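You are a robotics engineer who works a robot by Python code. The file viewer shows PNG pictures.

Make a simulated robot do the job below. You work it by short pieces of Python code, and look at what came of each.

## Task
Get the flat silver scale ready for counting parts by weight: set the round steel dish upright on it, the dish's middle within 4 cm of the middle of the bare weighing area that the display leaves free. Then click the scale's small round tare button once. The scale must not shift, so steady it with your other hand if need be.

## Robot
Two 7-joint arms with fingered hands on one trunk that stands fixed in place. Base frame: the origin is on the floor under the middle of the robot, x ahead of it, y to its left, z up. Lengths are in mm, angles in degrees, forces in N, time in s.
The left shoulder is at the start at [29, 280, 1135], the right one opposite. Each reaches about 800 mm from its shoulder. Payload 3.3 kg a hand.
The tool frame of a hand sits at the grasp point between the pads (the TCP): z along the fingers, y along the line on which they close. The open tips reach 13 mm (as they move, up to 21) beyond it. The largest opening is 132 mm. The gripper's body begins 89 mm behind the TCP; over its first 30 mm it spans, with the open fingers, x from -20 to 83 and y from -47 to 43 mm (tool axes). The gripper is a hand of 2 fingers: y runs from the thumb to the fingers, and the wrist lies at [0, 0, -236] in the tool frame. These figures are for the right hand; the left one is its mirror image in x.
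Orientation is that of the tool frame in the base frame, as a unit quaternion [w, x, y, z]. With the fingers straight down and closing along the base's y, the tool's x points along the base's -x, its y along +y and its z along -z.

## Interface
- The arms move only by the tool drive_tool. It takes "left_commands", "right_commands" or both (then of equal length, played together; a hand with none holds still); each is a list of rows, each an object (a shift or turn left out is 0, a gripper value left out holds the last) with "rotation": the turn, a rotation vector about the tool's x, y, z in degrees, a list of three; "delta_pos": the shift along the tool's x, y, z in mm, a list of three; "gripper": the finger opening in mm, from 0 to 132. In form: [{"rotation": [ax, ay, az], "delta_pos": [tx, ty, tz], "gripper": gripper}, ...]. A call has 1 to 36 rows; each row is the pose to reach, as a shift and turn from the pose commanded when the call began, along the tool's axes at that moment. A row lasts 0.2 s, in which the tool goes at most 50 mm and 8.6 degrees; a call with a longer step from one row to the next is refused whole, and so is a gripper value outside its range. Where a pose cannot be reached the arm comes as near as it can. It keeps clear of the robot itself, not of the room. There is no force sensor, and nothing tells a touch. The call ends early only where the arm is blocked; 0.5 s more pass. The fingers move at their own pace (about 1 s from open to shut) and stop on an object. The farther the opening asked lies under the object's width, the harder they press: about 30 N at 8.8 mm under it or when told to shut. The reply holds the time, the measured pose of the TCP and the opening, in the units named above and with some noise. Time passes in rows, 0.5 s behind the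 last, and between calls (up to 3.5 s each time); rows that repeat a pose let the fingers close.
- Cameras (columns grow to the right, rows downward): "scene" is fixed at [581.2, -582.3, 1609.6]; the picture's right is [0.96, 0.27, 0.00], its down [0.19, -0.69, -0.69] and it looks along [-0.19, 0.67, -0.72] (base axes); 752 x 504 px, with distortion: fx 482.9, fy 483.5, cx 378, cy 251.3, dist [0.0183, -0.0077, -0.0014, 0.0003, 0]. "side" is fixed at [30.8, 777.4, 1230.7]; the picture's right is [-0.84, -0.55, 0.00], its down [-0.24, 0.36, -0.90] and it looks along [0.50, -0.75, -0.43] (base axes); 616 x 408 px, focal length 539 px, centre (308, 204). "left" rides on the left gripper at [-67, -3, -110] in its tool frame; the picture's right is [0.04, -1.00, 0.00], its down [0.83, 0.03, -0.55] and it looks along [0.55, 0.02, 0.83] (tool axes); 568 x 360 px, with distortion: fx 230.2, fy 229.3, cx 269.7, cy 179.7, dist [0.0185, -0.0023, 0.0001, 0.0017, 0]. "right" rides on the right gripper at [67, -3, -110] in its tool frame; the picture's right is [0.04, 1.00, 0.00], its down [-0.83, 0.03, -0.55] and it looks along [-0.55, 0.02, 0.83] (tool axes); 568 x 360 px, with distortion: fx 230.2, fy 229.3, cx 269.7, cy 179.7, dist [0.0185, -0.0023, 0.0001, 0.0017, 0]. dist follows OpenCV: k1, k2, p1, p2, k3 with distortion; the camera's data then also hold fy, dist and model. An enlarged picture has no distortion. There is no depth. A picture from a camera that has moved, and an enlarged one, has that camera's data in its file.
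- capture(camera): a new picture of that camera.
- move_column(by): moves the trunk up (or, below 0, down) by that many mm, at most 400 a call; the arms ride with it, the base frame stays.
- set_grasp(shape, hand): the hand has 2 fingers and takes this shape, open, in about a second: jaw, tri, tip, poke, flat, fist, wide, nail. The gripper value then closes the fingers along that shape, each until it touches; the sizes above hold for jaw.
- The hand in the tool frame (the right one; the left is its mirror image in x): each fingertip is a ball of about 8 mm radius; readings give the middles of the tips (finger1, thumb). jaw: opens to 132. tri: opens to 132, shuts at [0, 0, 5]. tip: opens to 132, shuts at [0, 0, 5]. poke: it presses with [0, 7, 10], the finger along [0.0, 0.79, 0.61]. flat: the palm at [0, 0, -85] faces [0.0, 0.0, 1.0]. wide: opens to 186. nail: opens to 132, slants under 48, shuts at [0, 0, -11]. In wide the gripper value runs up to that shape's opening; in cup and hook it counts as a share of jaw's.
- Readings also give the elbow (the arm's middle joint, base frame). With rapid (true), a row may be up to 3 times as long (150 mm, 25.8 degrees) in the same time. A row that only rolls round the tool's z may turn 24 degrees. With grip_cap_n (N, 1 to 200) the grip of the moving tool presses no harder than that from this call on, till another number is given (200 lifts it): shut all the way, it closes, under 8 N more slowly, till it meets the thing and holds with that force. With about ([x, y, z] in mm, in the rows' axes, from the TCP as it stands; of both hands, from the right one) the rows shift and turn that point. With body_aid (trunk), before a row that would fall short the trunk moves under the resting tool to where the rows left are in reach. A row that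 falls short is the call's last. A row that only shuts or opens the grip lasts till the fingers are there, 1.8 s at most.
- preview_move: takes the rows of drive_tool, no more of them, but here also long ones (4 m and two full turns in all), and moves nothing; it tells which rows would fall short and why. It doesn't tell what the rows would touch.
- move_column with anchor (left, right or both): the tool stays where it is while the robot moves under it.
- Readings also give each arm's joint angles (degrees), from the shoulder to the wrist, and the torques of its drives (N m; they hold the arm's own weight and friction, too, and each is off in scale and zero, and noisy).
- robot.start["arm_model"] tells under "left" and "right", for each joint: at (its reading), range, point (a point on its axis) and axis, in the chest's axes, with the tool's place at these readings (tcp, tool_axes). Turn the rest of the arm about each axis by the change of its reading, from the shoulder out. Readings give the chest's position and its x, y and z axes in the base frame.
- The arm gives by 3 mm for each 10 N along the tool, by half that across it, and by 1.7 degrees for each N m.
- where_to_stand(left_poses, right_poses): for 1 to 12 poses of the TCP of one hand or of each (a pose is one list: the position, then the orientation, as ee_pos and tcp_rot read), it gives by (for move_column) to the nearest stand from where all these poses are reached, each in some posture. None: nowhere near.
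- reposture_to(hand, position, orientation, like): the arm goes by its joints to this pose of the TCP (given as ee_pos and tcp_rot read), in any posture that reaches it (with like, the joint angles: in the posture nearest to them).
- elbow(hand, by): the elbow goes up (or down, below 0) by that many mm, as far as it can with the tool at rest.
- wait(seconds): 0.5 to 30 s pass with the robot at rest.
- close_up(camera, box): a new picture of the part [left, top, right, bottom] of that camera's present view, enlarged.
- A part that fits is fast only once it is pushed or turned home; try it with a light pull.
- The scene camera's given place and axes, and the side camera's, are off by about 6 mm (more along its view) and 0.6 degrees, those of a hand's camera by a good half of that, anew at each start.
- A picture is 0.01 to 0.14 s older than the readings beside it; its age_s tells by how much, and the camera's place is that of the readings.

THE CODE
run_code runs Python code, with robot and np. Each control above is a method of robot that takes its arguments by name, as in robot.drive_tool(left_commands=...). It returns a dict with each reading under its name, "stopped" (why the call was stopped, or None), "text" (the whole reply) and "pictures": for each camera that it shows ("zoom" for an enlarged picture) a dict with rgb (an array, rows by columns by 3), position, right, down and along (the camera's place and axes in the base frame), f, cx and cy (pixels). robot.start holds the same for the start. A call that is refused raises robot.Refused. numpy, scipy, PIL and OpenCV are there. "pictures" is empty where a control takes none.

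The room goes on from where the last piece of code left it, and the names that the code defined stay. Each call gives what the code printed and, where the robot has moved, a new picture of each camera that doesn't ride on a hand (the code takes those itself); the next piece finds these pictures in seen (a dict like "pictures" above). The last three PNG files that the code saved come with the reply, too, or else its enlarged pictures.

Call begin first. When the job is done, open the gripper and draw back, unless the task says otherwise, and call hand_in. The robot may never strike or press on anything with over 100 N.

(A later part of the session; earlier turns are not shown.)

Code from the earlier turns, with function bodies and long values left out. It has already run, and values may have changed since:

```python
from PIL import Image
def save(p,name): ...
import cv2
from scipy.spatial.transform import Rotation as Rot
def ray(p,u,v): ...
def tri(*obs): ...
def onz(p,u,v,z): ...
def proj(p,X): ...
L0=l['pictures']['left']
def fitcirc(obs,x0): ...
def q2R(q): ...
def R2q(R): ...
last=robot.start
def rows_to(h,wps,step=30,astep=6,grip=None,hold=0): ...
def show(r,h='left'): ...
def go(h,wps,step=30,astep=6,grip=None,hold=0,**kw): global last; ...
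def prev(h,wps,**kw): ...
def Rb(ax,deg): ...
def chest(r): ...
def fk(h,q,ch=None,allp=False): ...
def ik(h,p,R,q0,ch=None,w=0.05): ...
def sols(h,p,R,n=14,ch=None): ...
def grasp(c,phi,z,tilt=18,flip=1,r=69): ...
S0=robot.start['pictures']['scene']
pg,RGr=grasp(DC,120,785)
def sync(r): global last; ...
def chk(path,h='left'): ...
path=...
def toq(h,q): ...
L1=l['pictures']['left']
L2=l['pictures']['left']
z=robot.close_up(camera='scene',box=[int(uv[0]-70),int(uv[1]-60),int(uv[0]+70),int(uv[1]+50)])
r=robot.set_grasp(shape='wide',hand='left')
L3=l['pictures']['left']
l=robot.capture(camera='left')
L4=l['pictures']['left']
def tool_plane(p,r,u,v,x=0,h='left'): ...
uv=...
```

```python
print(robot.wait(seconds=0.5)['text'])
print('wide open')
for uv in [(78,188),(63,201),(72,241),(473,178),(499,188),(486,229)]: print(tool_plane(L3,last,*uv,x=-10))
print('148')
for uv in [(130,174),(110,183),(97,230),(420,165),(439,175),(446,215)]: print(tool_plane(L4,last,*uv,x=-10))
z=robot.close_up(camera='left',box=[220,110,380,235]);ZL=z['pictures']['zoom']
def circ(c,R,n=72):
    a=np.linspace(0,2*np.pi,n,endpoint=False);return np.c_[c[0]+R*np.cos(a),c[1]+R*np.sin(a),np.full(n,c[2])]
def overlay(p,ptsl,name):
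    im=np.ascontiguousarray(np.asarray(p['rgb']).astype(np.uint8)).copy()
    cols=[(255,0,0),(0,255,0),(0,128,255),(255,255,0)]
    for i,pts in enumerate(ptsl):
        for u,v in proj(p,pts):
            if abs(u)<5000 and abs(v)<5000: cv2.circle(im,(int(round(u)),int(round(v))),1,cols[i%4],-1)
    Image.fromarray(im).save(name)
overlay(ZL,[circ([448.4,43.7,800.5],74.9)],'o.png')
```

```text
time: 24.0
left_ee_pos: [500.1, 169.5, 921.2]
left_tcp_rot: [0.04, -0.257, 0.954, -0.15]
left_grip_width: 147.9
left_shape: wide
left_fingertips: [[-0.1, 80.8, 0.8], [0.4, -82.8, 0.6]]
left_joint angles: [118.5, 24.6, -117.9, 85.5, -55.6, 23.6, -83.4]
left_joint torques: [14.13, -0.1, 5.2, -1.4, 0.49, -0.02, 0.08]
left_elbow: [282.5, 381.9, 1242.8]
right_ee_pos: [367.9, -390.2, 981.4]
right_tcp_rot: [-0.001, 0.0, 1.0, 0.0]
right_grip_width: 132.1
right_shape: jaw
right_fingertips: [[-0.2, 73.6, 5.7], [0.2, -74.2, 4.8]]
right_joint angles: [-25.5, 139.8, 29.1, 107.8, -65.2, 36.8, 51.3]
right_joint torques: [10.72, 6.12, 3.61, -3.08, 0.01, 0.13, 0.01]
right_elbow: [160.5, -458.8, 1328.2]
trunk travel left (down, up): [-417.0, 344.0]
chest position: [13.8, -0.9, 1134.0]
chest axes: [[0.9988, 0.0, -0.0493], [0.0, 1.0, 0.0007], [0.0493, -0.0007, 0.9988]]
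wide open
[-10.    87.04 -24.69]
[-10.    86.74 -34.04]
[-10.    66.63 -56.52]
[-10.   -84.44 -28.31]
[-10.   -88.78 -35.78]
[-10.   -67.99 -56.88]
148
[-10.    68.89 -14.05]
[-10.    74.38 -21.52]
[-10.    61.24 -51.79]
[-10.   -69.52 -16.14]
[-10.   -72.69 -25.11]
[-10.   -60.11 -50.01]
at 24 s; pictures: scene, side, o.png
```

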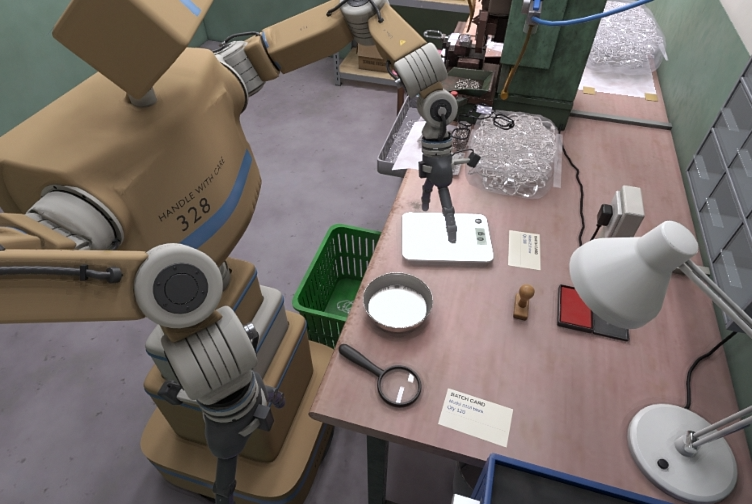

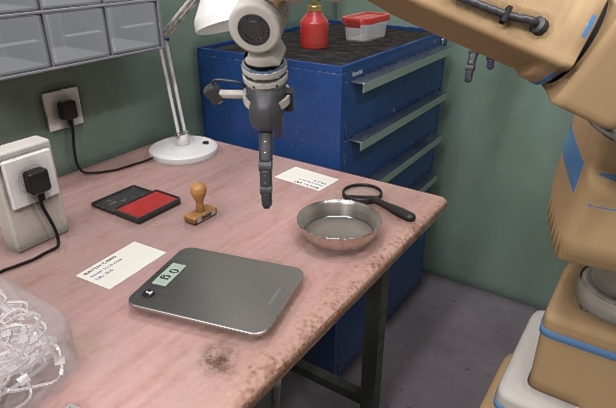

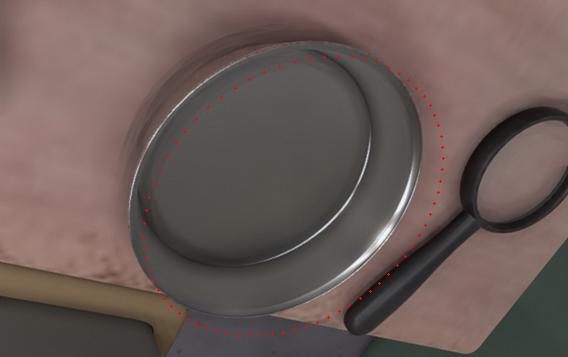

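```python
def Rspan(phi,tilt=0):
    y=np.array([np.cos(np.radians(phi)),np.sin(np.radians(phi)),0]);z=np.array([0,0,-1.]);x=np.cross(y,z)
    return Rot.from_matrix(np.stack([x,y,z],1))*Rb('y',tilt)
qn=np.array(last['left_joint angles'])
for phi in (90,105,120,135):
  for tilt in (0,-10,-20):
    R=Rspan(phi,tilt);qq=qn;out=[]
    for p in ([452,50,880],[452,50,785],[452,50,850],[494,290,850],[494,290,803],[494,290,900]):
        qq,e,m=ik('left',np.array(p,float),R,qq);out.append((round(m) if e<2 else -round(e),round(qq[3])))
    print(phi,tilt,R.apply([0,0,1]).round(2),out)
```

```text
90 0 [ 0.  0. -1.] [(11, 63), (10, 55), (11, 61), (17, 69), (20, 66), (13, 70)]
90 -10 [ 0.17 -0.   -0.98] [(16, 79), (16, 72), (16, 77), (20, 86), (22, 83), (19, 87)]
90 -20 [ 0.34 -0.   -0.94] [(18, 91), (18, 84), (18, 90), (21, 99), (23, 96), (19, 101)]
105 0 [ 0.  0. -1.] [(11, 62), (10, 54), (11, 61), (18, 68), (19, 65), (14, 69)]
105 -10 [ 0.17  0.04 -0.98] [(13, 75), (13, 68), (13, 74), (19, 85), (20, 82), (18, 86)]
105 -20 [ 0.33  0.09 -0.94] [(12, 85), (12, 78), (12, 84), (19, 98), (20, 95), (17, 99)]
120 0 [ 0.  0. -1.] [(11, 62), (10, 54), (11, 61), (18, 68), (18, 65), (15, 69)]
120 -10 [ 0.15  0.09 -0.98] [(10, 71), (9, 63), (10, 70), (18, 83), (19, 80), (17, 84)]
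120 -20 [ 0.3   0.17 -0.94] [(6, 77), (6, 69), (6, 75), (17, 95), (18, 91), (16, 96)]
135 0 [ 0.  0. -1.] [(11, 62), (10, 54), (11, 61), (17, 68), (18, 65), (15, 69)]
135 -10 [ 0.12  0.12 -0.98] [(6, 66), (6, 57), (6, 64), (17, 80), (17, 77), (16, 81)]
135 -20 [ 0.24  0.24 -0.94] [(0, 67), (0, 55), (0, 65), (16, 89), (16, 86), (15, 91)]
at 24 s; pictures: none, as the robot has not moved
```

```python
RS=Rspan(90,-10)
go('left',[([500,130,900],RS)],grip=186,hold=2)
robot.wait(seconds=0.5)
l=robot.capture(camera='left');LA=l['pictures']['left'];save(LA,'l1.png')
def zoom_on(cam,pic,pts,pad=12):
    uv=proj(pic,pts);H,W=pic['rgb'].shape[:2]
    box=[int(max(0,uv[:,0].min()-pad)),int(max(0,uv[:,1].min()-pad)),int(min(W,uv[:,0].max()+pad)),int(min(H,uv[:,1].max()+pad))]
    return robot.close_up(camera=cam,box=box)['pictures']['zoom']
ZA=zoom_on('left',LA,circ([453,50,800],80));save(ZA,'za.png')
go('left',[([455,50,870],RS)],hold=2)
robot.wait(seconds=0.5)
l=robot.capture(camera='left');LB=l['pictures']['left'];save(LB,'lb.png')
ZB=zoom_on('left',LB,circ([453,50,800],80));save(ZB,'zb.png')
```

```text
t 25.8 stopped None pos [500.0, 129.1, 899.6] rot [0.087, 0.001, 0.996, -0.002] grip 185.1 
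 tips [[-1.0, 102.6, -13.2], [-0.6, -101.6, -15.5]] J [120.6, 3.1, -126.4, 78.3, -58.1, 24.4, -103.8] T [13.63, 2.15, 3.82, -2.0, 0.15, -0.14, 0.14] elbow [293.0, 272.9, 1258.8]
t 27.7 stopped None pos [454.2, 49.3, 870.6] rot [0.087, 0.0, 0.996, -0.002] grip 185.1 
 tips [[-1.0, 102.6, -13.2], [-0.6, -101.6, -15.5]] J [118.2, -7.3, -122.6, 80.7, -57.6, 20.4, -90.6] T [12.99, 3.39, 3.92, -1.77, 0.12, -0.16, 0.11] elbow [295.3, 219.8, 1243.4]
at 28 s; pictures: scene, side, za.png, lb.png, zb.png
```

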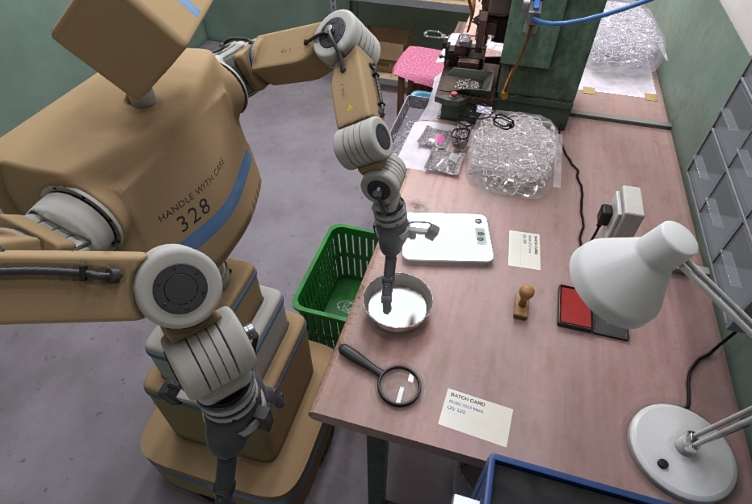

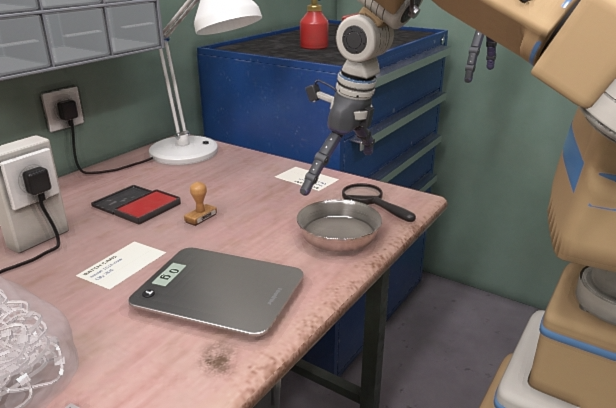

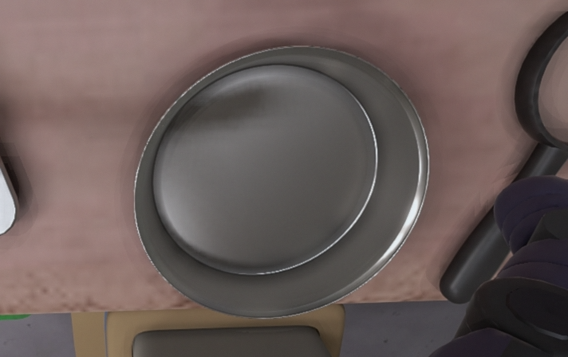

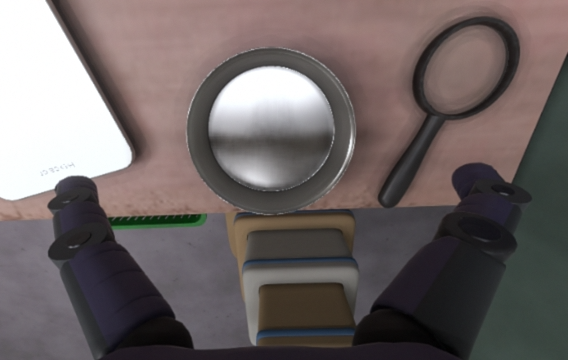

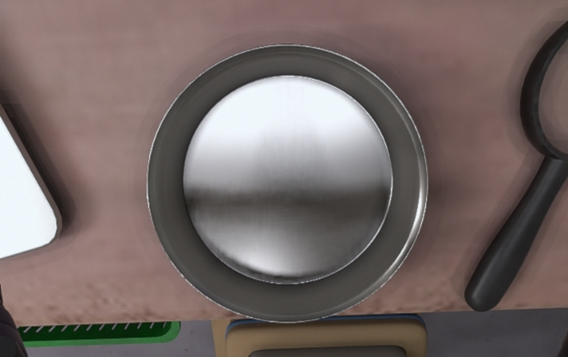

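```python
pL=[(128,215),(315,41),(422,140),(232,316),(175,110),(385,248),(400,78),(150,282)]
pA=[(134,205),(300,46),(429,165),(268,318),(180,95),(395,257),(400,88),(165,278)]
pB=[(147,188),(287,44),(428,185),(288,322),(190,84),(385,83),(388,281),(188,282)]
print(fitcirc([(ZL,pL),(ZA,pA),(ZB,pB)],[452,50,800,75]))
print(fitcirc([(ZA,pA),(ZB,pB)],[452,50,800,75]))
print(fitcirc([(ZA,[(153,185),(270,64),(377,155),(255,274)]),(ZB,[(183,183),(288,75),(392,182),(288,284)])],[452,50,770,62]))
print('logo',tri((L0,354,52),(L1,102,132),(LB,58,168)))
print('magnifier end',tri((ZL,358,326),(ZA,453,292),(ZB,480,300)))
```

```text
(array([450.37,  48.73, 790.43,  74.14]), array([ 1.29,  0.06, -1.09, -0.45, -0.4 ,  2.29, -0.52,  1.84,  0.03,
       -0.27, -0.17, -0.18,  0.38,  0.88, -0.42, -0.43, -0.22,  0.58,
       -0.27, -1.73,  0.09,  0.33, -0.77, -0.83]))
(array([451.08,  48.8 , 791.23,  73.64]), array([ 0.47, -0.41, -0.2 ,  0.43,  0.48,  1.13, -0.59,  0.19, -0.18,
        0.28, -0.04, -1.02, -0.16,  0.2 , -0.19, -0.4 ]))
(array([451.3 ,  48.81, 762.06,  62.26]), array([ 0.29, -0.29, -0.05,  0.5 , -0.25,  0.28,  0.06, -0.55]))
logo (array([424.92, 271.92, 764.75]), array([2.02, 1.01, 2.18]))
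magnifier end (array([369.1 , -78.11, 760.22]), array([1.78, 1.38, 2.11]))
at 28 s; pictures: none, as the robot has not moved
```

```python
go('left',[([452.5,49,815],RS)],step=20,grip=172)
go('left',[([452.5,49,778],RS)],step=10,hold=1)
l=robot.capture(camera='left');save(l['pictures']['left'],'l.png')
z=robot.close_up(camera='side',box=[275,160,405,265]);save(z['pictures']['zoom'],'zs.png')
z=robot.close_up(camera='scene',box=[335,245,465,350]);save(z['pictures']['zoom'],'zc.png')
```

```text
t 29.3 stopped None pos [453.5, 49.0, 816.5] rot [0.087, 0.0, 0.996, -0.001] grip 171.2 
 tips [[-0.3, 92.5, -6.4], [0.2, -94.0, -7.5]] J [110.9, -8.6, -125.7, 79.4, -54.5, 14.4, -90.1] T [14.01, 2.74, 4.04, -1.45, 0.09, -0.2, 0.11] elbow [305.1, 211.1, 1207.7]
t 30.4 stopped None pos [452.6, 48.8, 777.6] rot [0.087, 0.001, 0.996, -0.001] grip 170.9 
 tips [[-0.2, 94.1, -7.9], [-0.2, -93.8, -8.6]] J [104.0, -9.3, -126.4, 75.6, -54.2, 9.9, -92.5] T [14.04, 2.23, 4.06, -1.16, 0.13, -0.21, 0.13] elbow [307.5, 211.9, 1177.7]
at 30 s; pictures: scene, side, l.png, zs.png, zc.png
```

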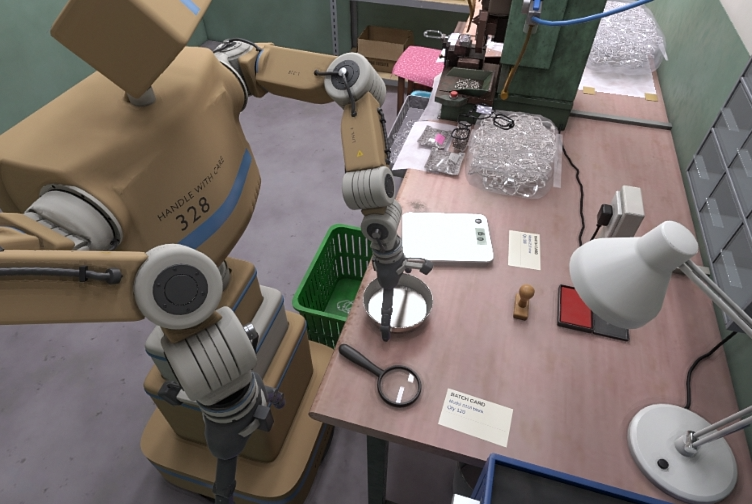

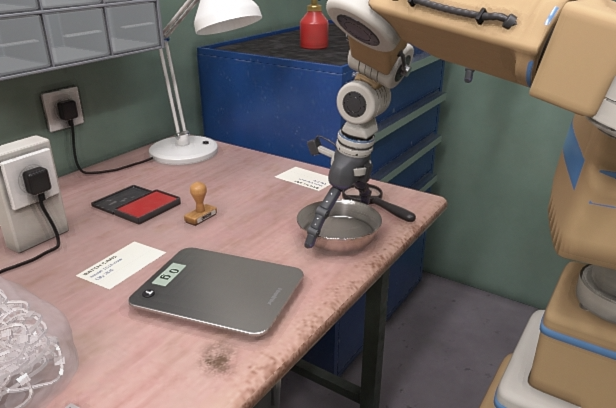

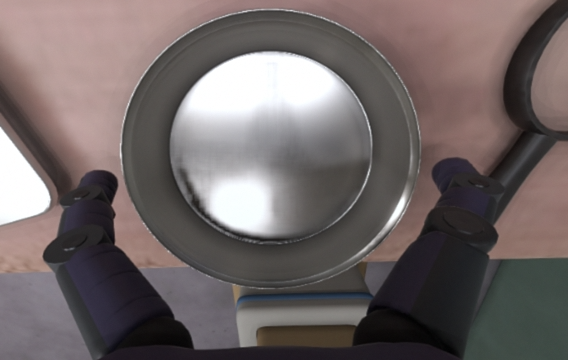

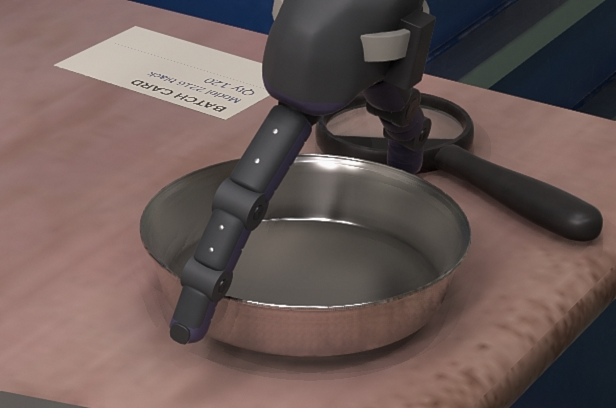

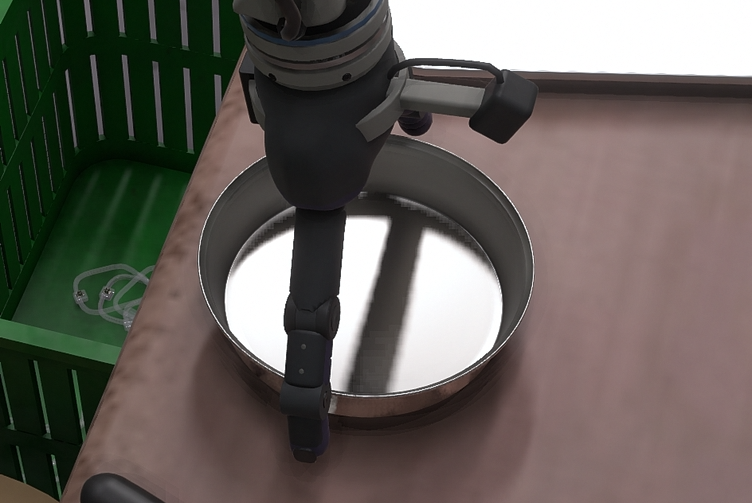

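```python
LC=l['pictures']['left'];ZC=z['pictures']['zoom']
pC=[(121,150),(270,9),(421,148),(270,288),(165,50),(378,50),(165,245),(376,247)]
print(fitcirc([(ZA,pA),(ZB,pB),(LC,pC)],[452,50,800,75]))
print(fitcirc([(ZB,pB),(LC,pC)],[452,50,800,75]))
def tips(r,h='left'):
    return np.array(r[h+'_ee_pos'])+q2R(r[h+'_tcp_rot']).apply(np.array(r[h+'_fingertips']))
T=tips(last);print(T,proj(LC,T),proj(ZC,T))
zs=robot.close_up(camera='side',box=[275,160,405,265])['pictures']['zoom'];print(proj(zs,T))
print(tri((ZC,416,122),(zs,189,330)),tri((ZC,308,446),(zs,406,160)))
```

```text
(array([449.48,  47.9 , 788.12,  74.57]), array([ 0.39, -0.05,  0.08,  0.21,  0.66,  1.2 , -0.2 , -0.04,  1.08,
        1.26, -0.67, -1.58,  1.24,  0.42, -1.2 ,  0.1 , -0.77, -1.5 ,
        0.44,  1.16, -1.57, -0.55, -0.86,  0.75]))
(array([449.85,  47.91, 788.93,  74.  ]), array([ 1.31,  1.37, -0.39, -1.14,  1.38,  0.58, -0.8 ,  0.46, -0.78,
       -1.48,  0.48,  1.17, -1.57, -0.52, -0.86,  0.79]))
[[451.63 142.92 785.24]
 [451.1  -44.98 786.28]] [[ 89.5  182.11]
 [452.49 170.29]] [[419.55 120.31]
 [317.19 439.78]]
[[176.51 345.53]
 [390.33 180.67]]
(array([450.41, 136.56, 790.25]), array([0.77, 0.77])) (array([448.82, -54.56, 794.31]), array([0.75, 0.75]))
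at 30 s; pictures: 050_zoom.png
```

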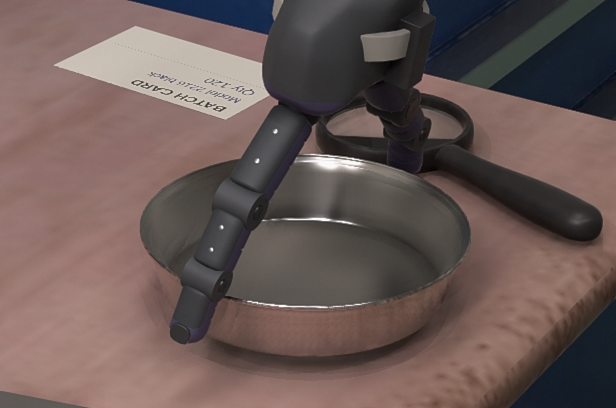

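```python
go('left',[([452.5,50.2,777],RS)],grip=156,grip_cap_n=15,hold=2)
go('left',[([452.5,50.2,777],RS)],grip=120,grip_cap_n=15,hold=5)
l=robot.capture(camera='left');LD=l['pictures']['left'];save(LD,'l.png');show(l) if 'left_ee_pos' in l else None
z=robot.close_up(camera='side',box=[275,160,405,265]);save(z['pictures']['zoom'],'zs.png')
z=robot.close_up(camera='scene',box=[335,245,465,350]);save(z['pictures']['zoom'],'zc.png')
```

```text
t 31.5 stopped None pos [451.6, 50.7, 778.2] rot [0.087, 0.0, 0.996, -0.001] grip 157.0 
 tips [[0.1, 85.5, -2.0], [0.6, -85.5, -1.7]] J [103.9, -9.2, -126.5, 75.6, -54.2, 9.8, -92.5] T [13.74, 1.37, 4.27, -1.14, 0.26, -0.26, 0.11] elbow [308.9, 211.4, 1173.6]
t 33.2 stopped None pos [451.3, 51.2, 778.6] rot [0.087, 0.001, 0.996, 0.0] grip 152.9 
 tips [[0.1, 83.5, -0.9], [0.1, -79.6, 0.4]] J [104.1, -9.3, -126.5, 75.7, -54.4, 9.8, -92.4] T [12.8, 1.75, 3.91, -1.34, 0.44, -0.24, 0.07] elbow [311.3, 213.2, 1177.2]
at 33 s; pictures: scene, side, l.png, zs.png, zc.png
```

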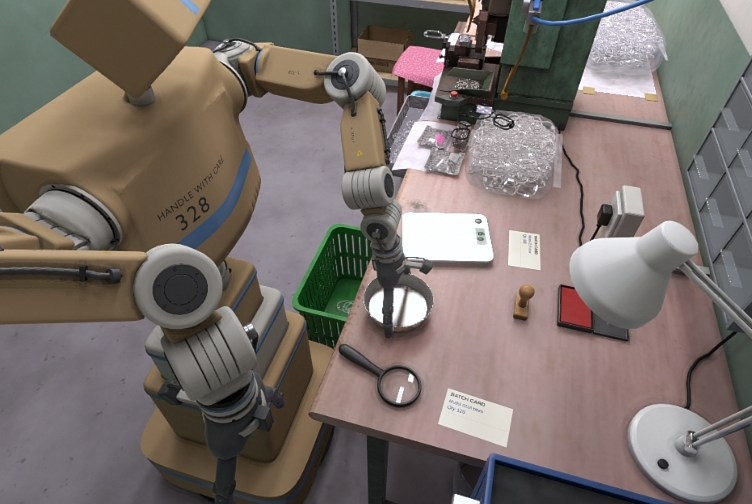

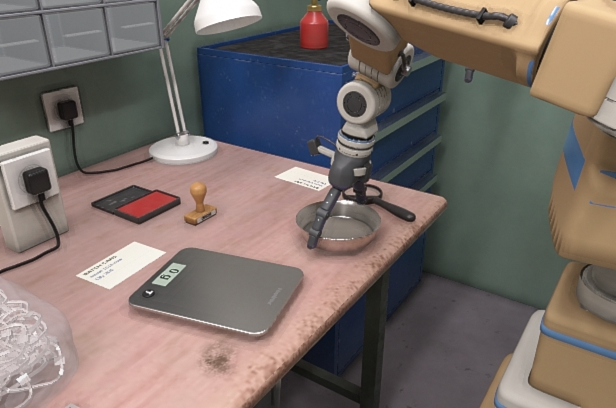

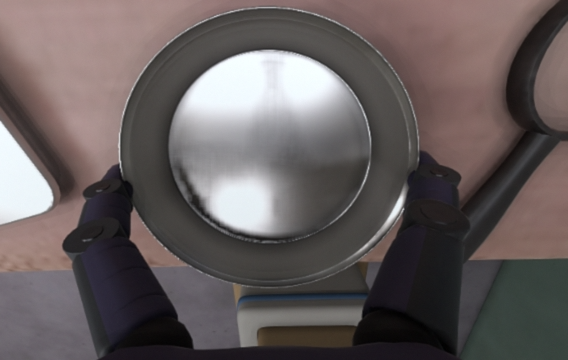

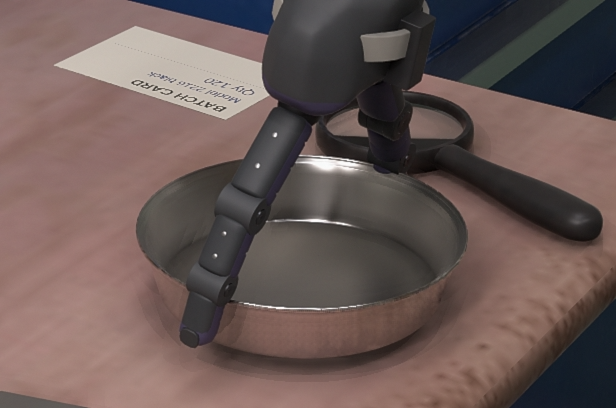

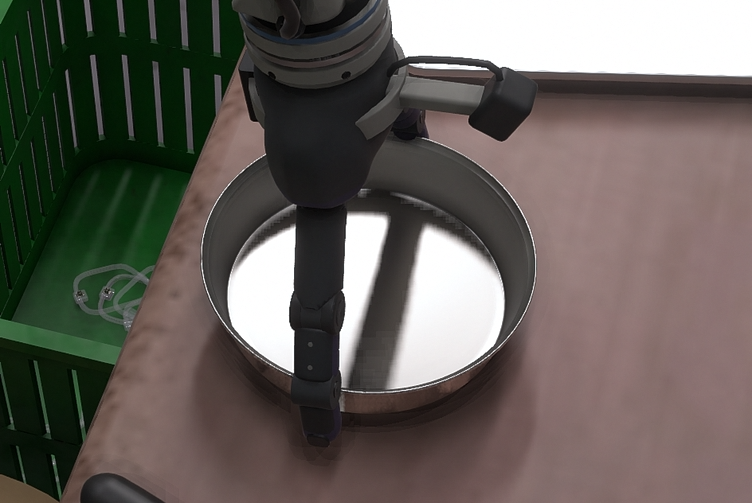

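```python
go('left',[([452.5,50.2,793],RS)],step=4,hold=2)
l=robot.capture(camera='left');LE=l['pictures']['left'];save(LE,'l.png')
z=robot.close_up(camera='side',box=[275,160,405,265]);save(z['pictures']['zoom'],'zs.png')
z=robot.close_up(camera='scene',box=[335,245,465,350]);save(z['pictures']['zoom'],'zc.png')
```

```text
t 34.5 stopped None pos [451.7, 50.5, 793.3] rot [0.087, 0.001, 0.996, -0.001] grip 154.0 
 tips [[0.1, 83.5, -0.9], [0.1, -79.6, 0.4]] J [106.2, -8.4, -125.1, 77.5, -55.3, 10.6, -92.0] T [14.48, 1.55, 4.45, -1.92, 0.1, -0.17, 0.05] elbow [309.0, 213.6, 1189.8]
at 35 s; pictures: scene, side, l.png, zs.png, zc.png
```

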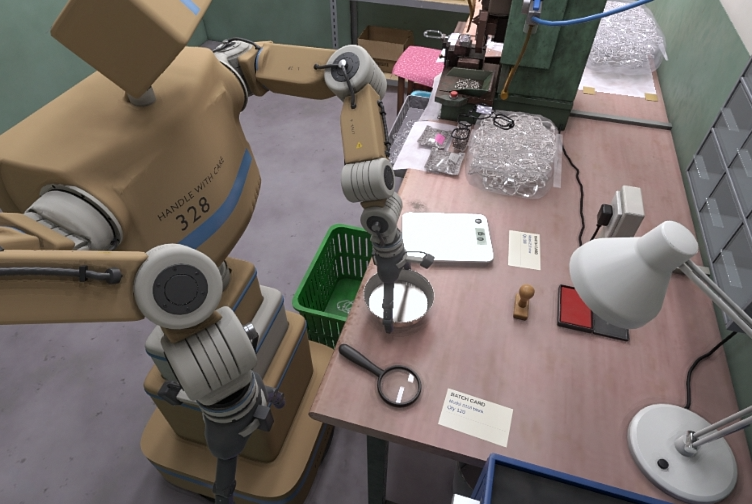

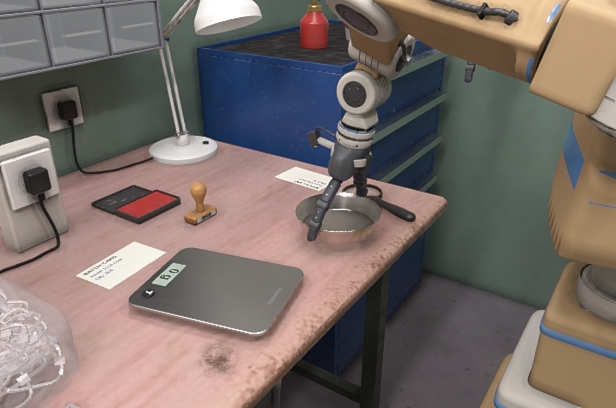

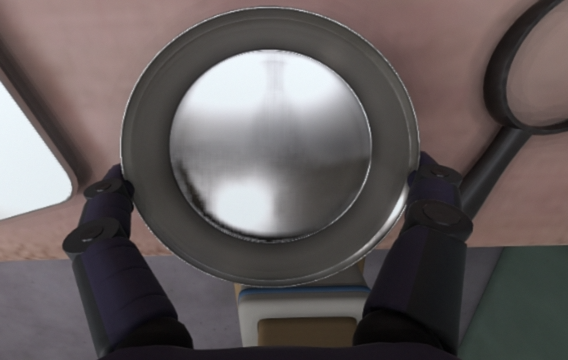

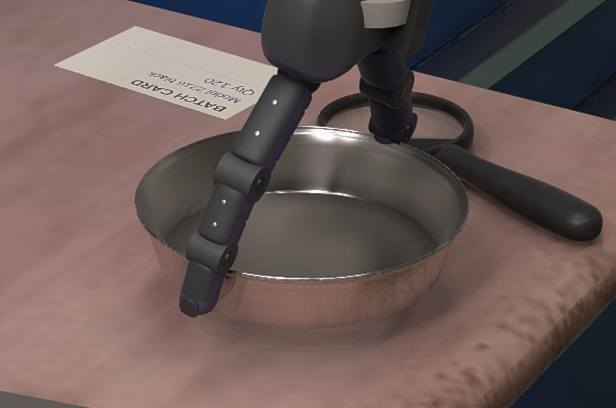

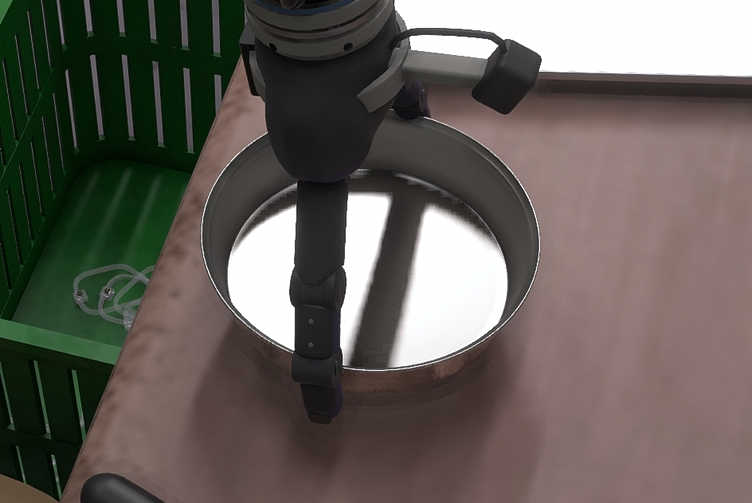

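```python
go('left',[([452.5,50.2,835],RS),([493,286,835],RS),([493,286,811],RS)],step=12,hold=2)
l=robot.capture(camera='left');LF=l['pictures']['left'];save(LF,'l.png')
z=robot.close_up(camera='side',box=[115,200,325,345]);ZS=z['pictures']['zoom'];save(ZS,'zs.png')
z=robot.close_up(camera='scene',box=[385,185,515,280]);ZC=z['pictures']['zoom'];save(ZC,'zc.png')
```

```text
t 40.2 stopped None pos [492.3, 286.1, 810.3] rot [0.086, 0.001, 0.996, -0.002] grip 152.4 
 tips [[0.0, 85.4, -1.8], [-0.3, -78.8, 0.6]] J [110.2, 28.5, -128.1, 87.2, -55.6, 8.2, -121.1] T [15.94, 0.01, 5.58, -1.17, 0.23, -0.26, 0.09] elbow [290.3, 398.6, 1197.7]
at 40 s; pictures: scene, side, l.png, zs.png, zc.png
```

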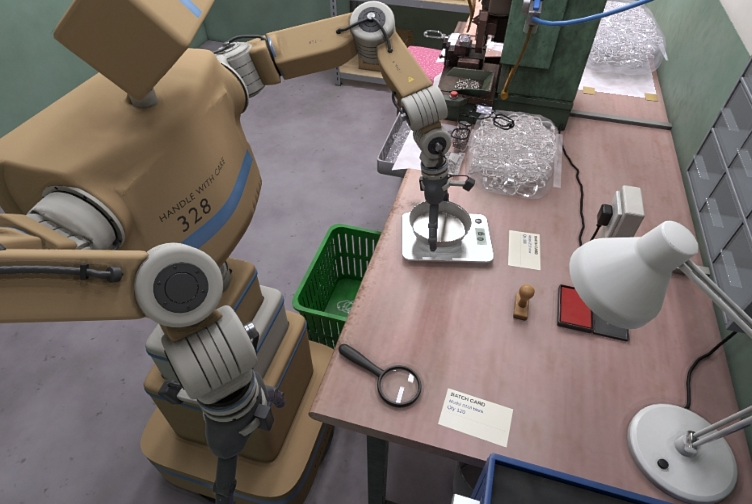

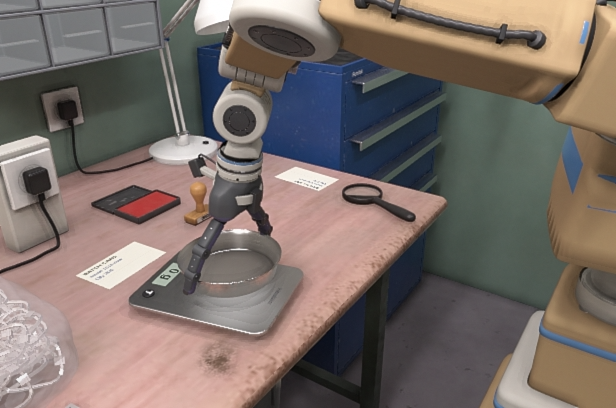

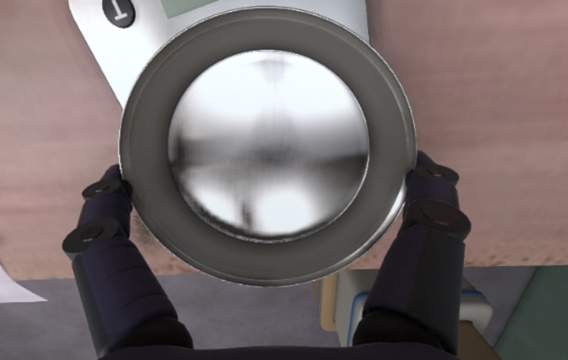

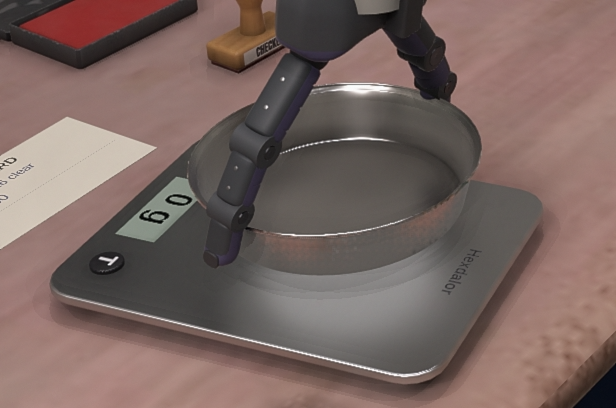

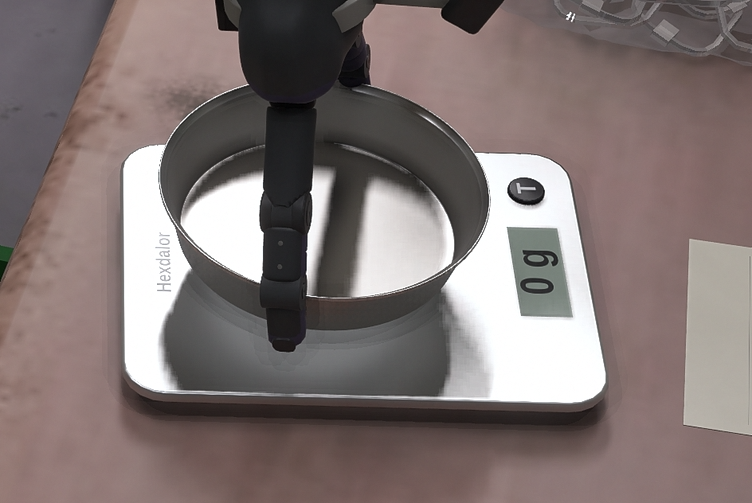

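```python
print(fitcirc([(ZC,[(159,180),(489,200),(330,299),(240,86),(420,105),(450,266),(190,243)]),(ZS,[(188,167),(482,148),(350,84),(340,234),(440,99),(440,205)])],[490,280,830,75]))
go('left',[([493,286,799],RS)],step=4,hold=1)
z=robot.close_up(camera='side',box=[115,200,325,345]);save(z['pictures']['zoom'],'zs0.png')
go('left',[([493,286,795.5],RS)],step=1.5,hold=2)
z=robot.close_up(camera='side',box=[115,200,325,345]);ZS=z['pictures']['zoom'];save(ZS,'zs.png')
z=robot.close_up(camera='scene',box=[385,185,515,280]);ZC=z['pictures']['zoom'];save(ZC,'zc.png')
```

```text
(array([492.51, 280.26, 830.35,  74.22]), array([-1.17,  0.56, -0.1 ,  0.18, -0.64,  0.03, -1.5 , -0.38,  0.68,
       -0.19,  0.56,  1.14,  0.83]))
t 41.1 stopped None pos [494.5, 286.5, 799.3] rot [0.086, 0.001, 0.996, -0.001] grip 152.4 
 tips [[0.0, 85.4, -1.8], [-0.3, -78.8, 0.6]] J [108.7, 28.3, -128.4, 86.5, -54.5, 7.4, -121.5] T [15.58, -0.38, 5.41, -1.07, 0.37, -0.28, 0.07] elbow [290.9, 399.3, 1190.5]
t 42.2 stopped None pos [492.3, 286.8, 795.9] rot [0.086, 0.001, 0.996, -0.001] grip 152.5 
 tips [[0.0, 85.4, -1.8], [-0.3, -78.8, 0.6]] J [108.4, 28.5, -128.5, 86.5, -54.2, 7.0, -121.5] T [15.2, -0.52, 4.85, -1.23, 0.13, -0.36, 0.1] elbow [290.4, 399.0, 1187.0]
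at 42 s; pictures: scene, side, zs0.png, zs.png, zc.png
```

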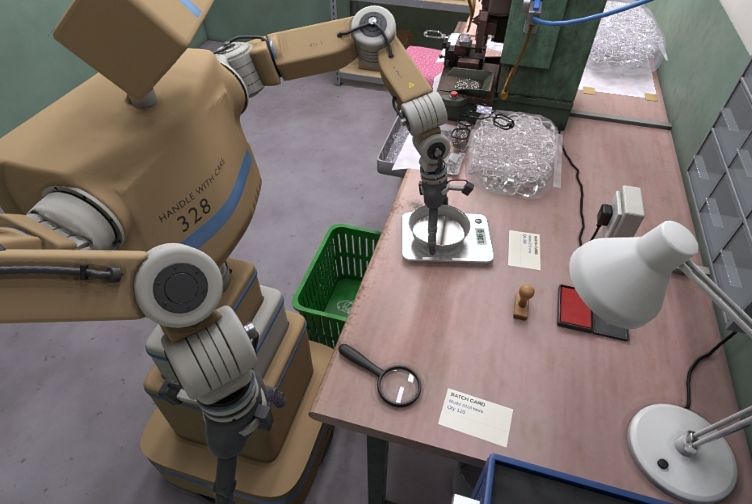

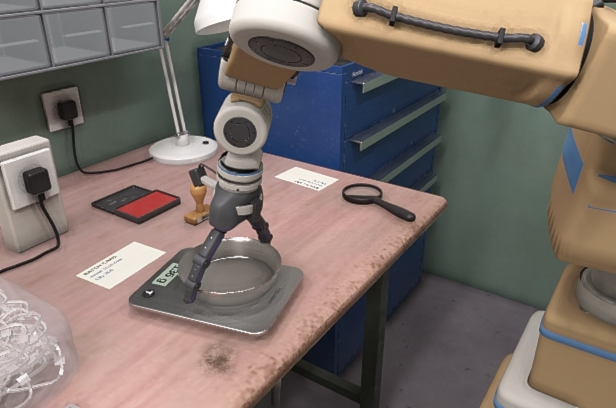

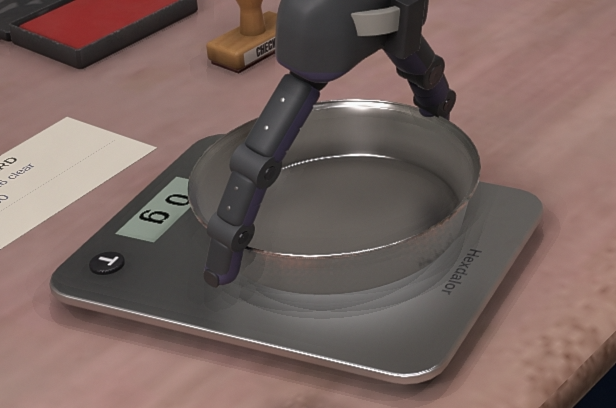

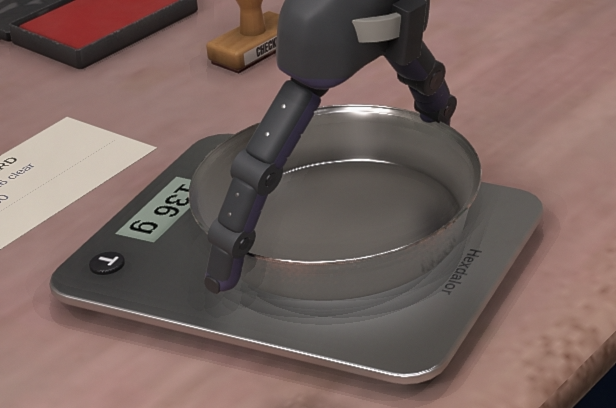

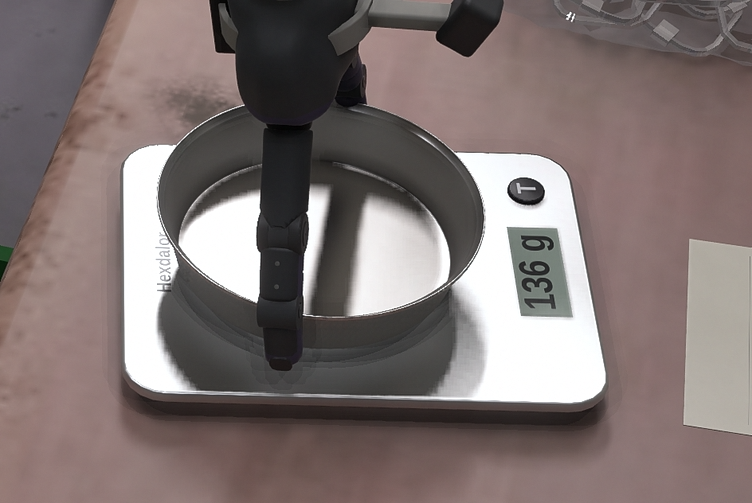

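```python
go('left',[([493,286,795.5],RS)],grip=180,hold=5)
go('left',[([493,286,830],RS),([493,286,880],RS)],step=12)
go('left',[([560,320,890],RS)],step=25,hold=1)
robot.wait(seconds=0.5)
l=robot.capture(camera='left');LG=l['pictures']['left'];save(LG,'l.png')
BT=np.array([583.5,368,769.5])
ZG=zoom_on('left',LG,circ(BT,40));save(ZG,'zg.png')
z=robot.close_up(camera='scene',box=[385,185,515,280]);ZC=z['pictures']['zoom'];save(ZC,'zc.png')
```

```text
t 44.4 stopped None pos [492.4, 287.9, 794.9] rot [0.086, 0.001, 0.996, -0.001] grip 179.0 
 tips [[0.1, 97.2, -10.1], [0.0, -99.0, -12.6]] J [108.2, 28.5, -128.5, 86.5, -54.1, 6.9, -121.6] T [14.31, -0.43, 4.75, -1.08, 0.18, -0.12, 0.07] elbow [289.3, 402.5, 1187.3]
t 46.4 stopped None pos [493.8, 286.8, 880.9] rot [0.087, 0.001, 0.996, -0.001] grip 179.0 
 tips [[0.1, 97.2, -10.1], [0.0, -99.0, -12.6]] J [119.0, 29.3, -125.5, 88.7, -62.6, 14.8, -121.5] T [13.63, -1.2, 4.77, -1.83, 0.15, -0.01, 0.04] elbow [273.7, 401.5, 1233.6]
t 48.3 stopped None pos [559.8, 318.5, 889.5] rot [0.086, 0.001, 0.996, -0.002] grip 179.0 
 tips [[0.1, 97.2, -10.1], [0.0, -99.0, -12.6]] J [112.9, 21.0, -128.9, 58.5, -63.5, 26.2, -139.7] T [16.08, -0.1, 3.98, -1.71, 0.27, -0.1, 0.14] elbow [298.1, 365.2, 1220.9]
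at 49 s; pictures: scene, side, l.png, zg.png, zc.png
```

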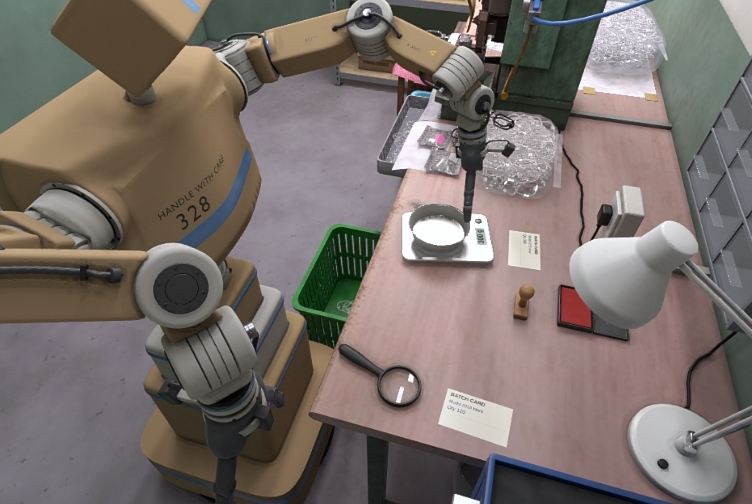

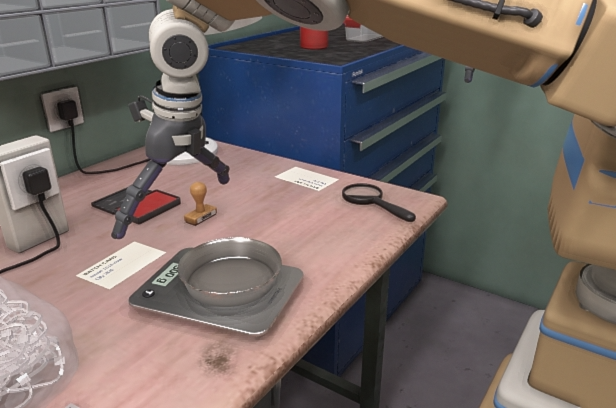

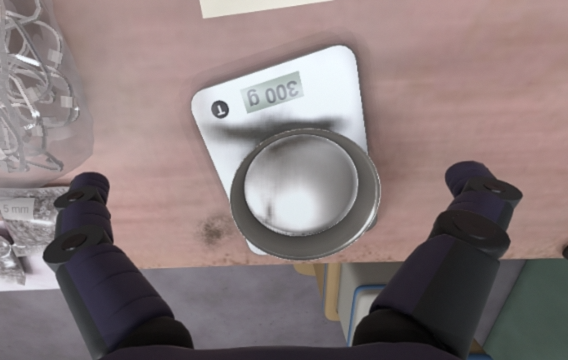

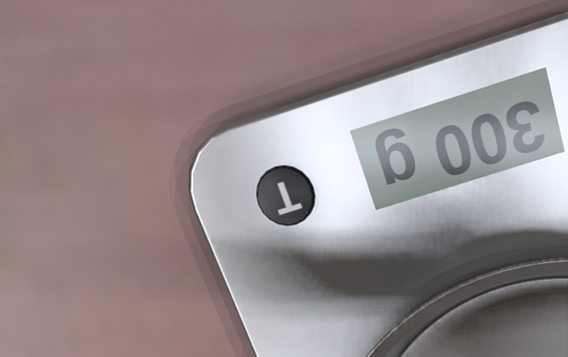

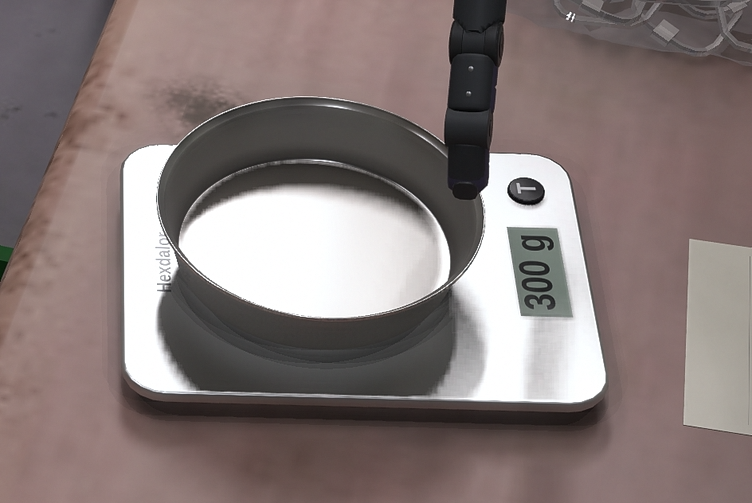

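```python
r=robot.set_grasp(shape='poke',hand='left');r=robot.wait(seconds=1.5);last=r;show(r)
l=robot.capture(camera='left');LH=l['pictures']['left'];save(LH,'l.png')
z=robot.close_up(camera='side',box=[90,100,270,250]);save(z['pictures']['zoom'],'zs.png')
print('button',tri((ZG,286,195),(LF,118,9)),onz(ZG,286,195,769))
```

```text
t 51.9 stopped None pos [559.8, 318.6, 889.6] rot [0.086, 0.001, 0.996, -0.001] grip 0.2 
 tips [[0.3, 11.1, -33.0], [-0.1, 1.1, 4.0]] J [112.9, 21.0, -128.9, 58.5, -63.5, 26.2, -139.7] T [15.76, -0.38, 3.54, -1.9, 0.21, -0.04, 0.1] elbow [298.1, 365.2, 1220.9]
button (array([581.39, 369.47, 763.37]), array([0.2, 0.2])) [582.13 368.1  769.  ]
at 52 s; pictures: scene, side, l.png, zs.png
```

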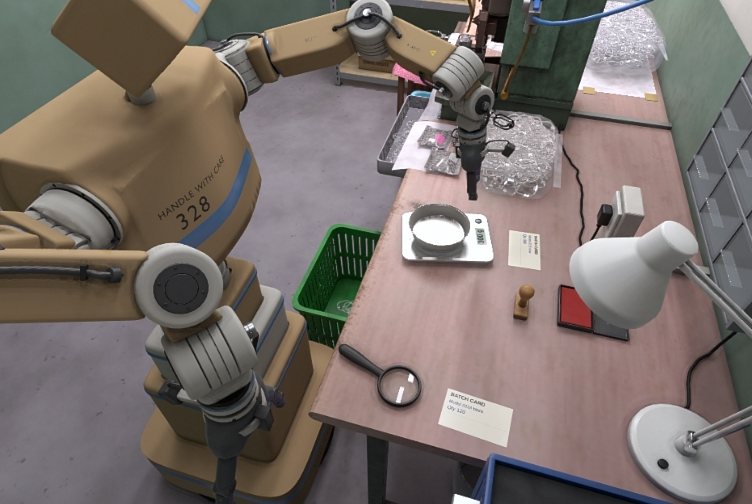

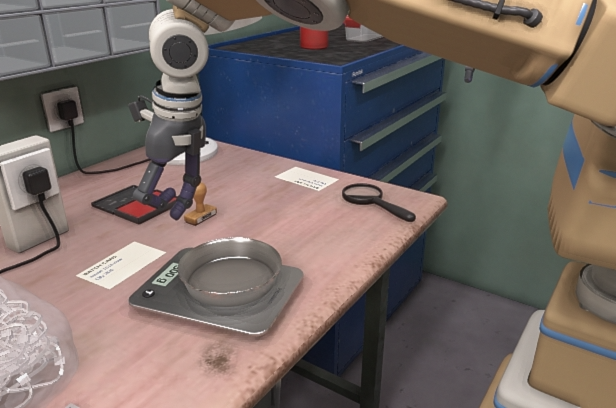

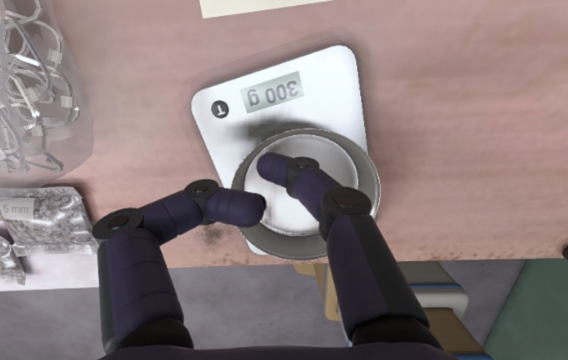

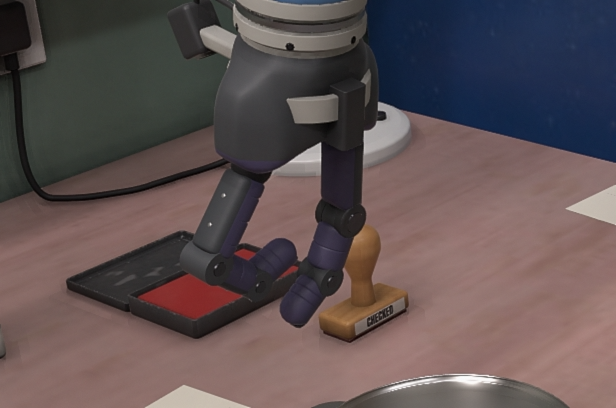

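```python
qn=np.array(last['left_joint angles'])
TIP=np.array([-0.1,1.1,4.0])
BT=np.array([582.5,368,769.])
for phi in (90,105,120):
  for tilt in (-10,-20):
    R=Rspan(phi,tilt)*Rb('x',15);qq=qn;out=[]
    for dz in (80,30,5):
        qq,e,m=ik('left',BT+[0,0,dz]-R.apply(TIP),R,qq);out.append((round(m) if e<2 else -round(e)))
    print(phi,tilt,R.apply([0,0,1]).round(2),'down in tool',R.inv().apply([0,0,-1]).round(2),out,qq.round())
RP=Rspan(105,-10)*Rb('x',15)
def tippose(p): return (np.array(p,float)-RP.apply(TIP),RP)
prev('left',[tippose(BT+[0,0,90]),tippose(BT+[0,0,33]),tippose(BT)])
```

```text
90 -10 [ 0.17 -0.26 -0.95] down in tool [0.17 0.25 0.95] [4, 4, 2] [  91.   20. -145.   26.  -29.   54. -139.]
90 -20 [ 0.33 -0.26 -0.91] down in tool [0.34 0.24 0.91] [20, 19, 19] [  93.   36. -121.   51.  -39.   25. -153.]
105 -10 [ 0.23 -0.21 -0.95] down in tool [0.17 0.25 0.95] [19, 20, 19] [  92.   25. -128.   35.  -45.   36. -138.]
105 -20 [ 0.39 -0.16 -0.91] down in tool [0.34 0.24 0.91] [31, 31, 30] [  90.   39. -110.   59.  -45.    8. -142.]
120 -10 [ 0.27 -0.14 -0.95] down in tool [0.17 0.25 0.95] [25, 29, 31] [  91.   29. -114.   42.  -53.   20. -129.]
120 -20 [ 0.42 -0.06 -0.91] down in tool [0.34 0.24 0.91] [29, 31, 33] [  87.   39. -102.   64.  -51.   -4. -128.]
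every row is in reach
left fingertips at the last pose, as now bent (base frame): [[572.0, 385.0, 802.0], [583.0, 367.0, 768.0]]
at 52 s; pictures: scene, side
```

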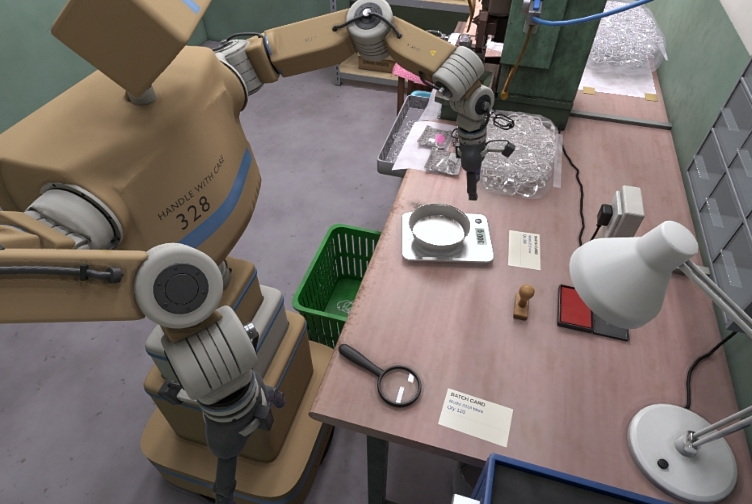

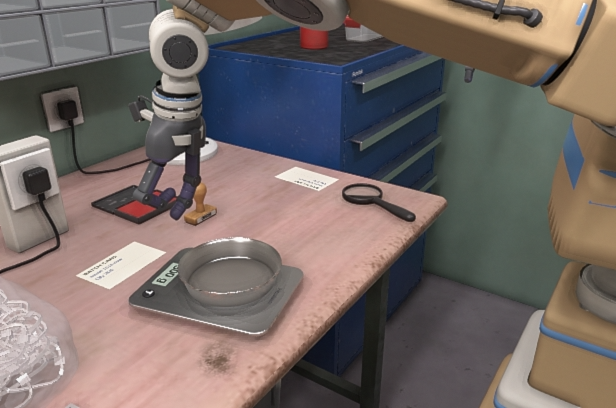

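```python
go('left',[tippose(BT+[0,0,90])],step=20,astep=4)
go('left',[tippose(BT+[0,0,28])],step=10,hold=2)
print(tips(last))
def views():
    global ZS,ZC,LI,ZI
    LI=robot.capture(camera='left')['pictures']['left']
    ZI=robot.close_up(camera='left',box=[200,100,340,210])['pictures']['zoom'];save(ZI,'zl.png')
    ZS=robot.close_up(camera='side',box=[105,245,208,313])['pictures']['zoom'];save(ZS,'zs.png')
    ZC=robot.close_up(camera='scene',box=[420,175,545,259])['pictures']['zoom'];save(ZC,'zc.png')
    T=tips(last)[1]
    print('tip',T,'proj',proj(ZI,T),proj(ZS,T),proj(ZC,T))
views()
```

```text
t 54.0 stopped None pos [580.9, 366.2, 864.5] rot [0.102, -0.115, 0.981, -0.116] grip 0.2 
 tips [[0.3, 11.1, -33.0], [-0.1, 1.1, 4.0]] J [105.1, 28.4, -126.9, 44.7, -55.5, 35.7, -139.3] T [15.87, -0.82, 3.24, -1.77, 0.45, 0.16, 0.07] elbow [294.4, 398.3, 1177.5]
t 56.0 stopped None pos [580.4, 366.6, 801.3] rot [0.102, -0.115, 0.981, -0.117] grip 0.2 
 tips [[0.3, 11.1, -33.0], [-0.1, 1.1, 4.0]] J [96.6, 27.9, -126.2, 41.8, -48.6, 33.3, -138.5] T [15.33, -0.26, 2.91, -2.01, 0.51, 0.08, 0.1] elbow [296.6, 395.7, 1139.9]
[[570.38 383.83 829.85]
 [581.18 366.84 797.23]]
tip [581.18 366.84 797.23] proj [[283.12 216.86]] [[232.68 226.72]] [[358.59 229.22]]
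at 56 s; pictures: scene, side, zl.png, zs.png, zc.png
```

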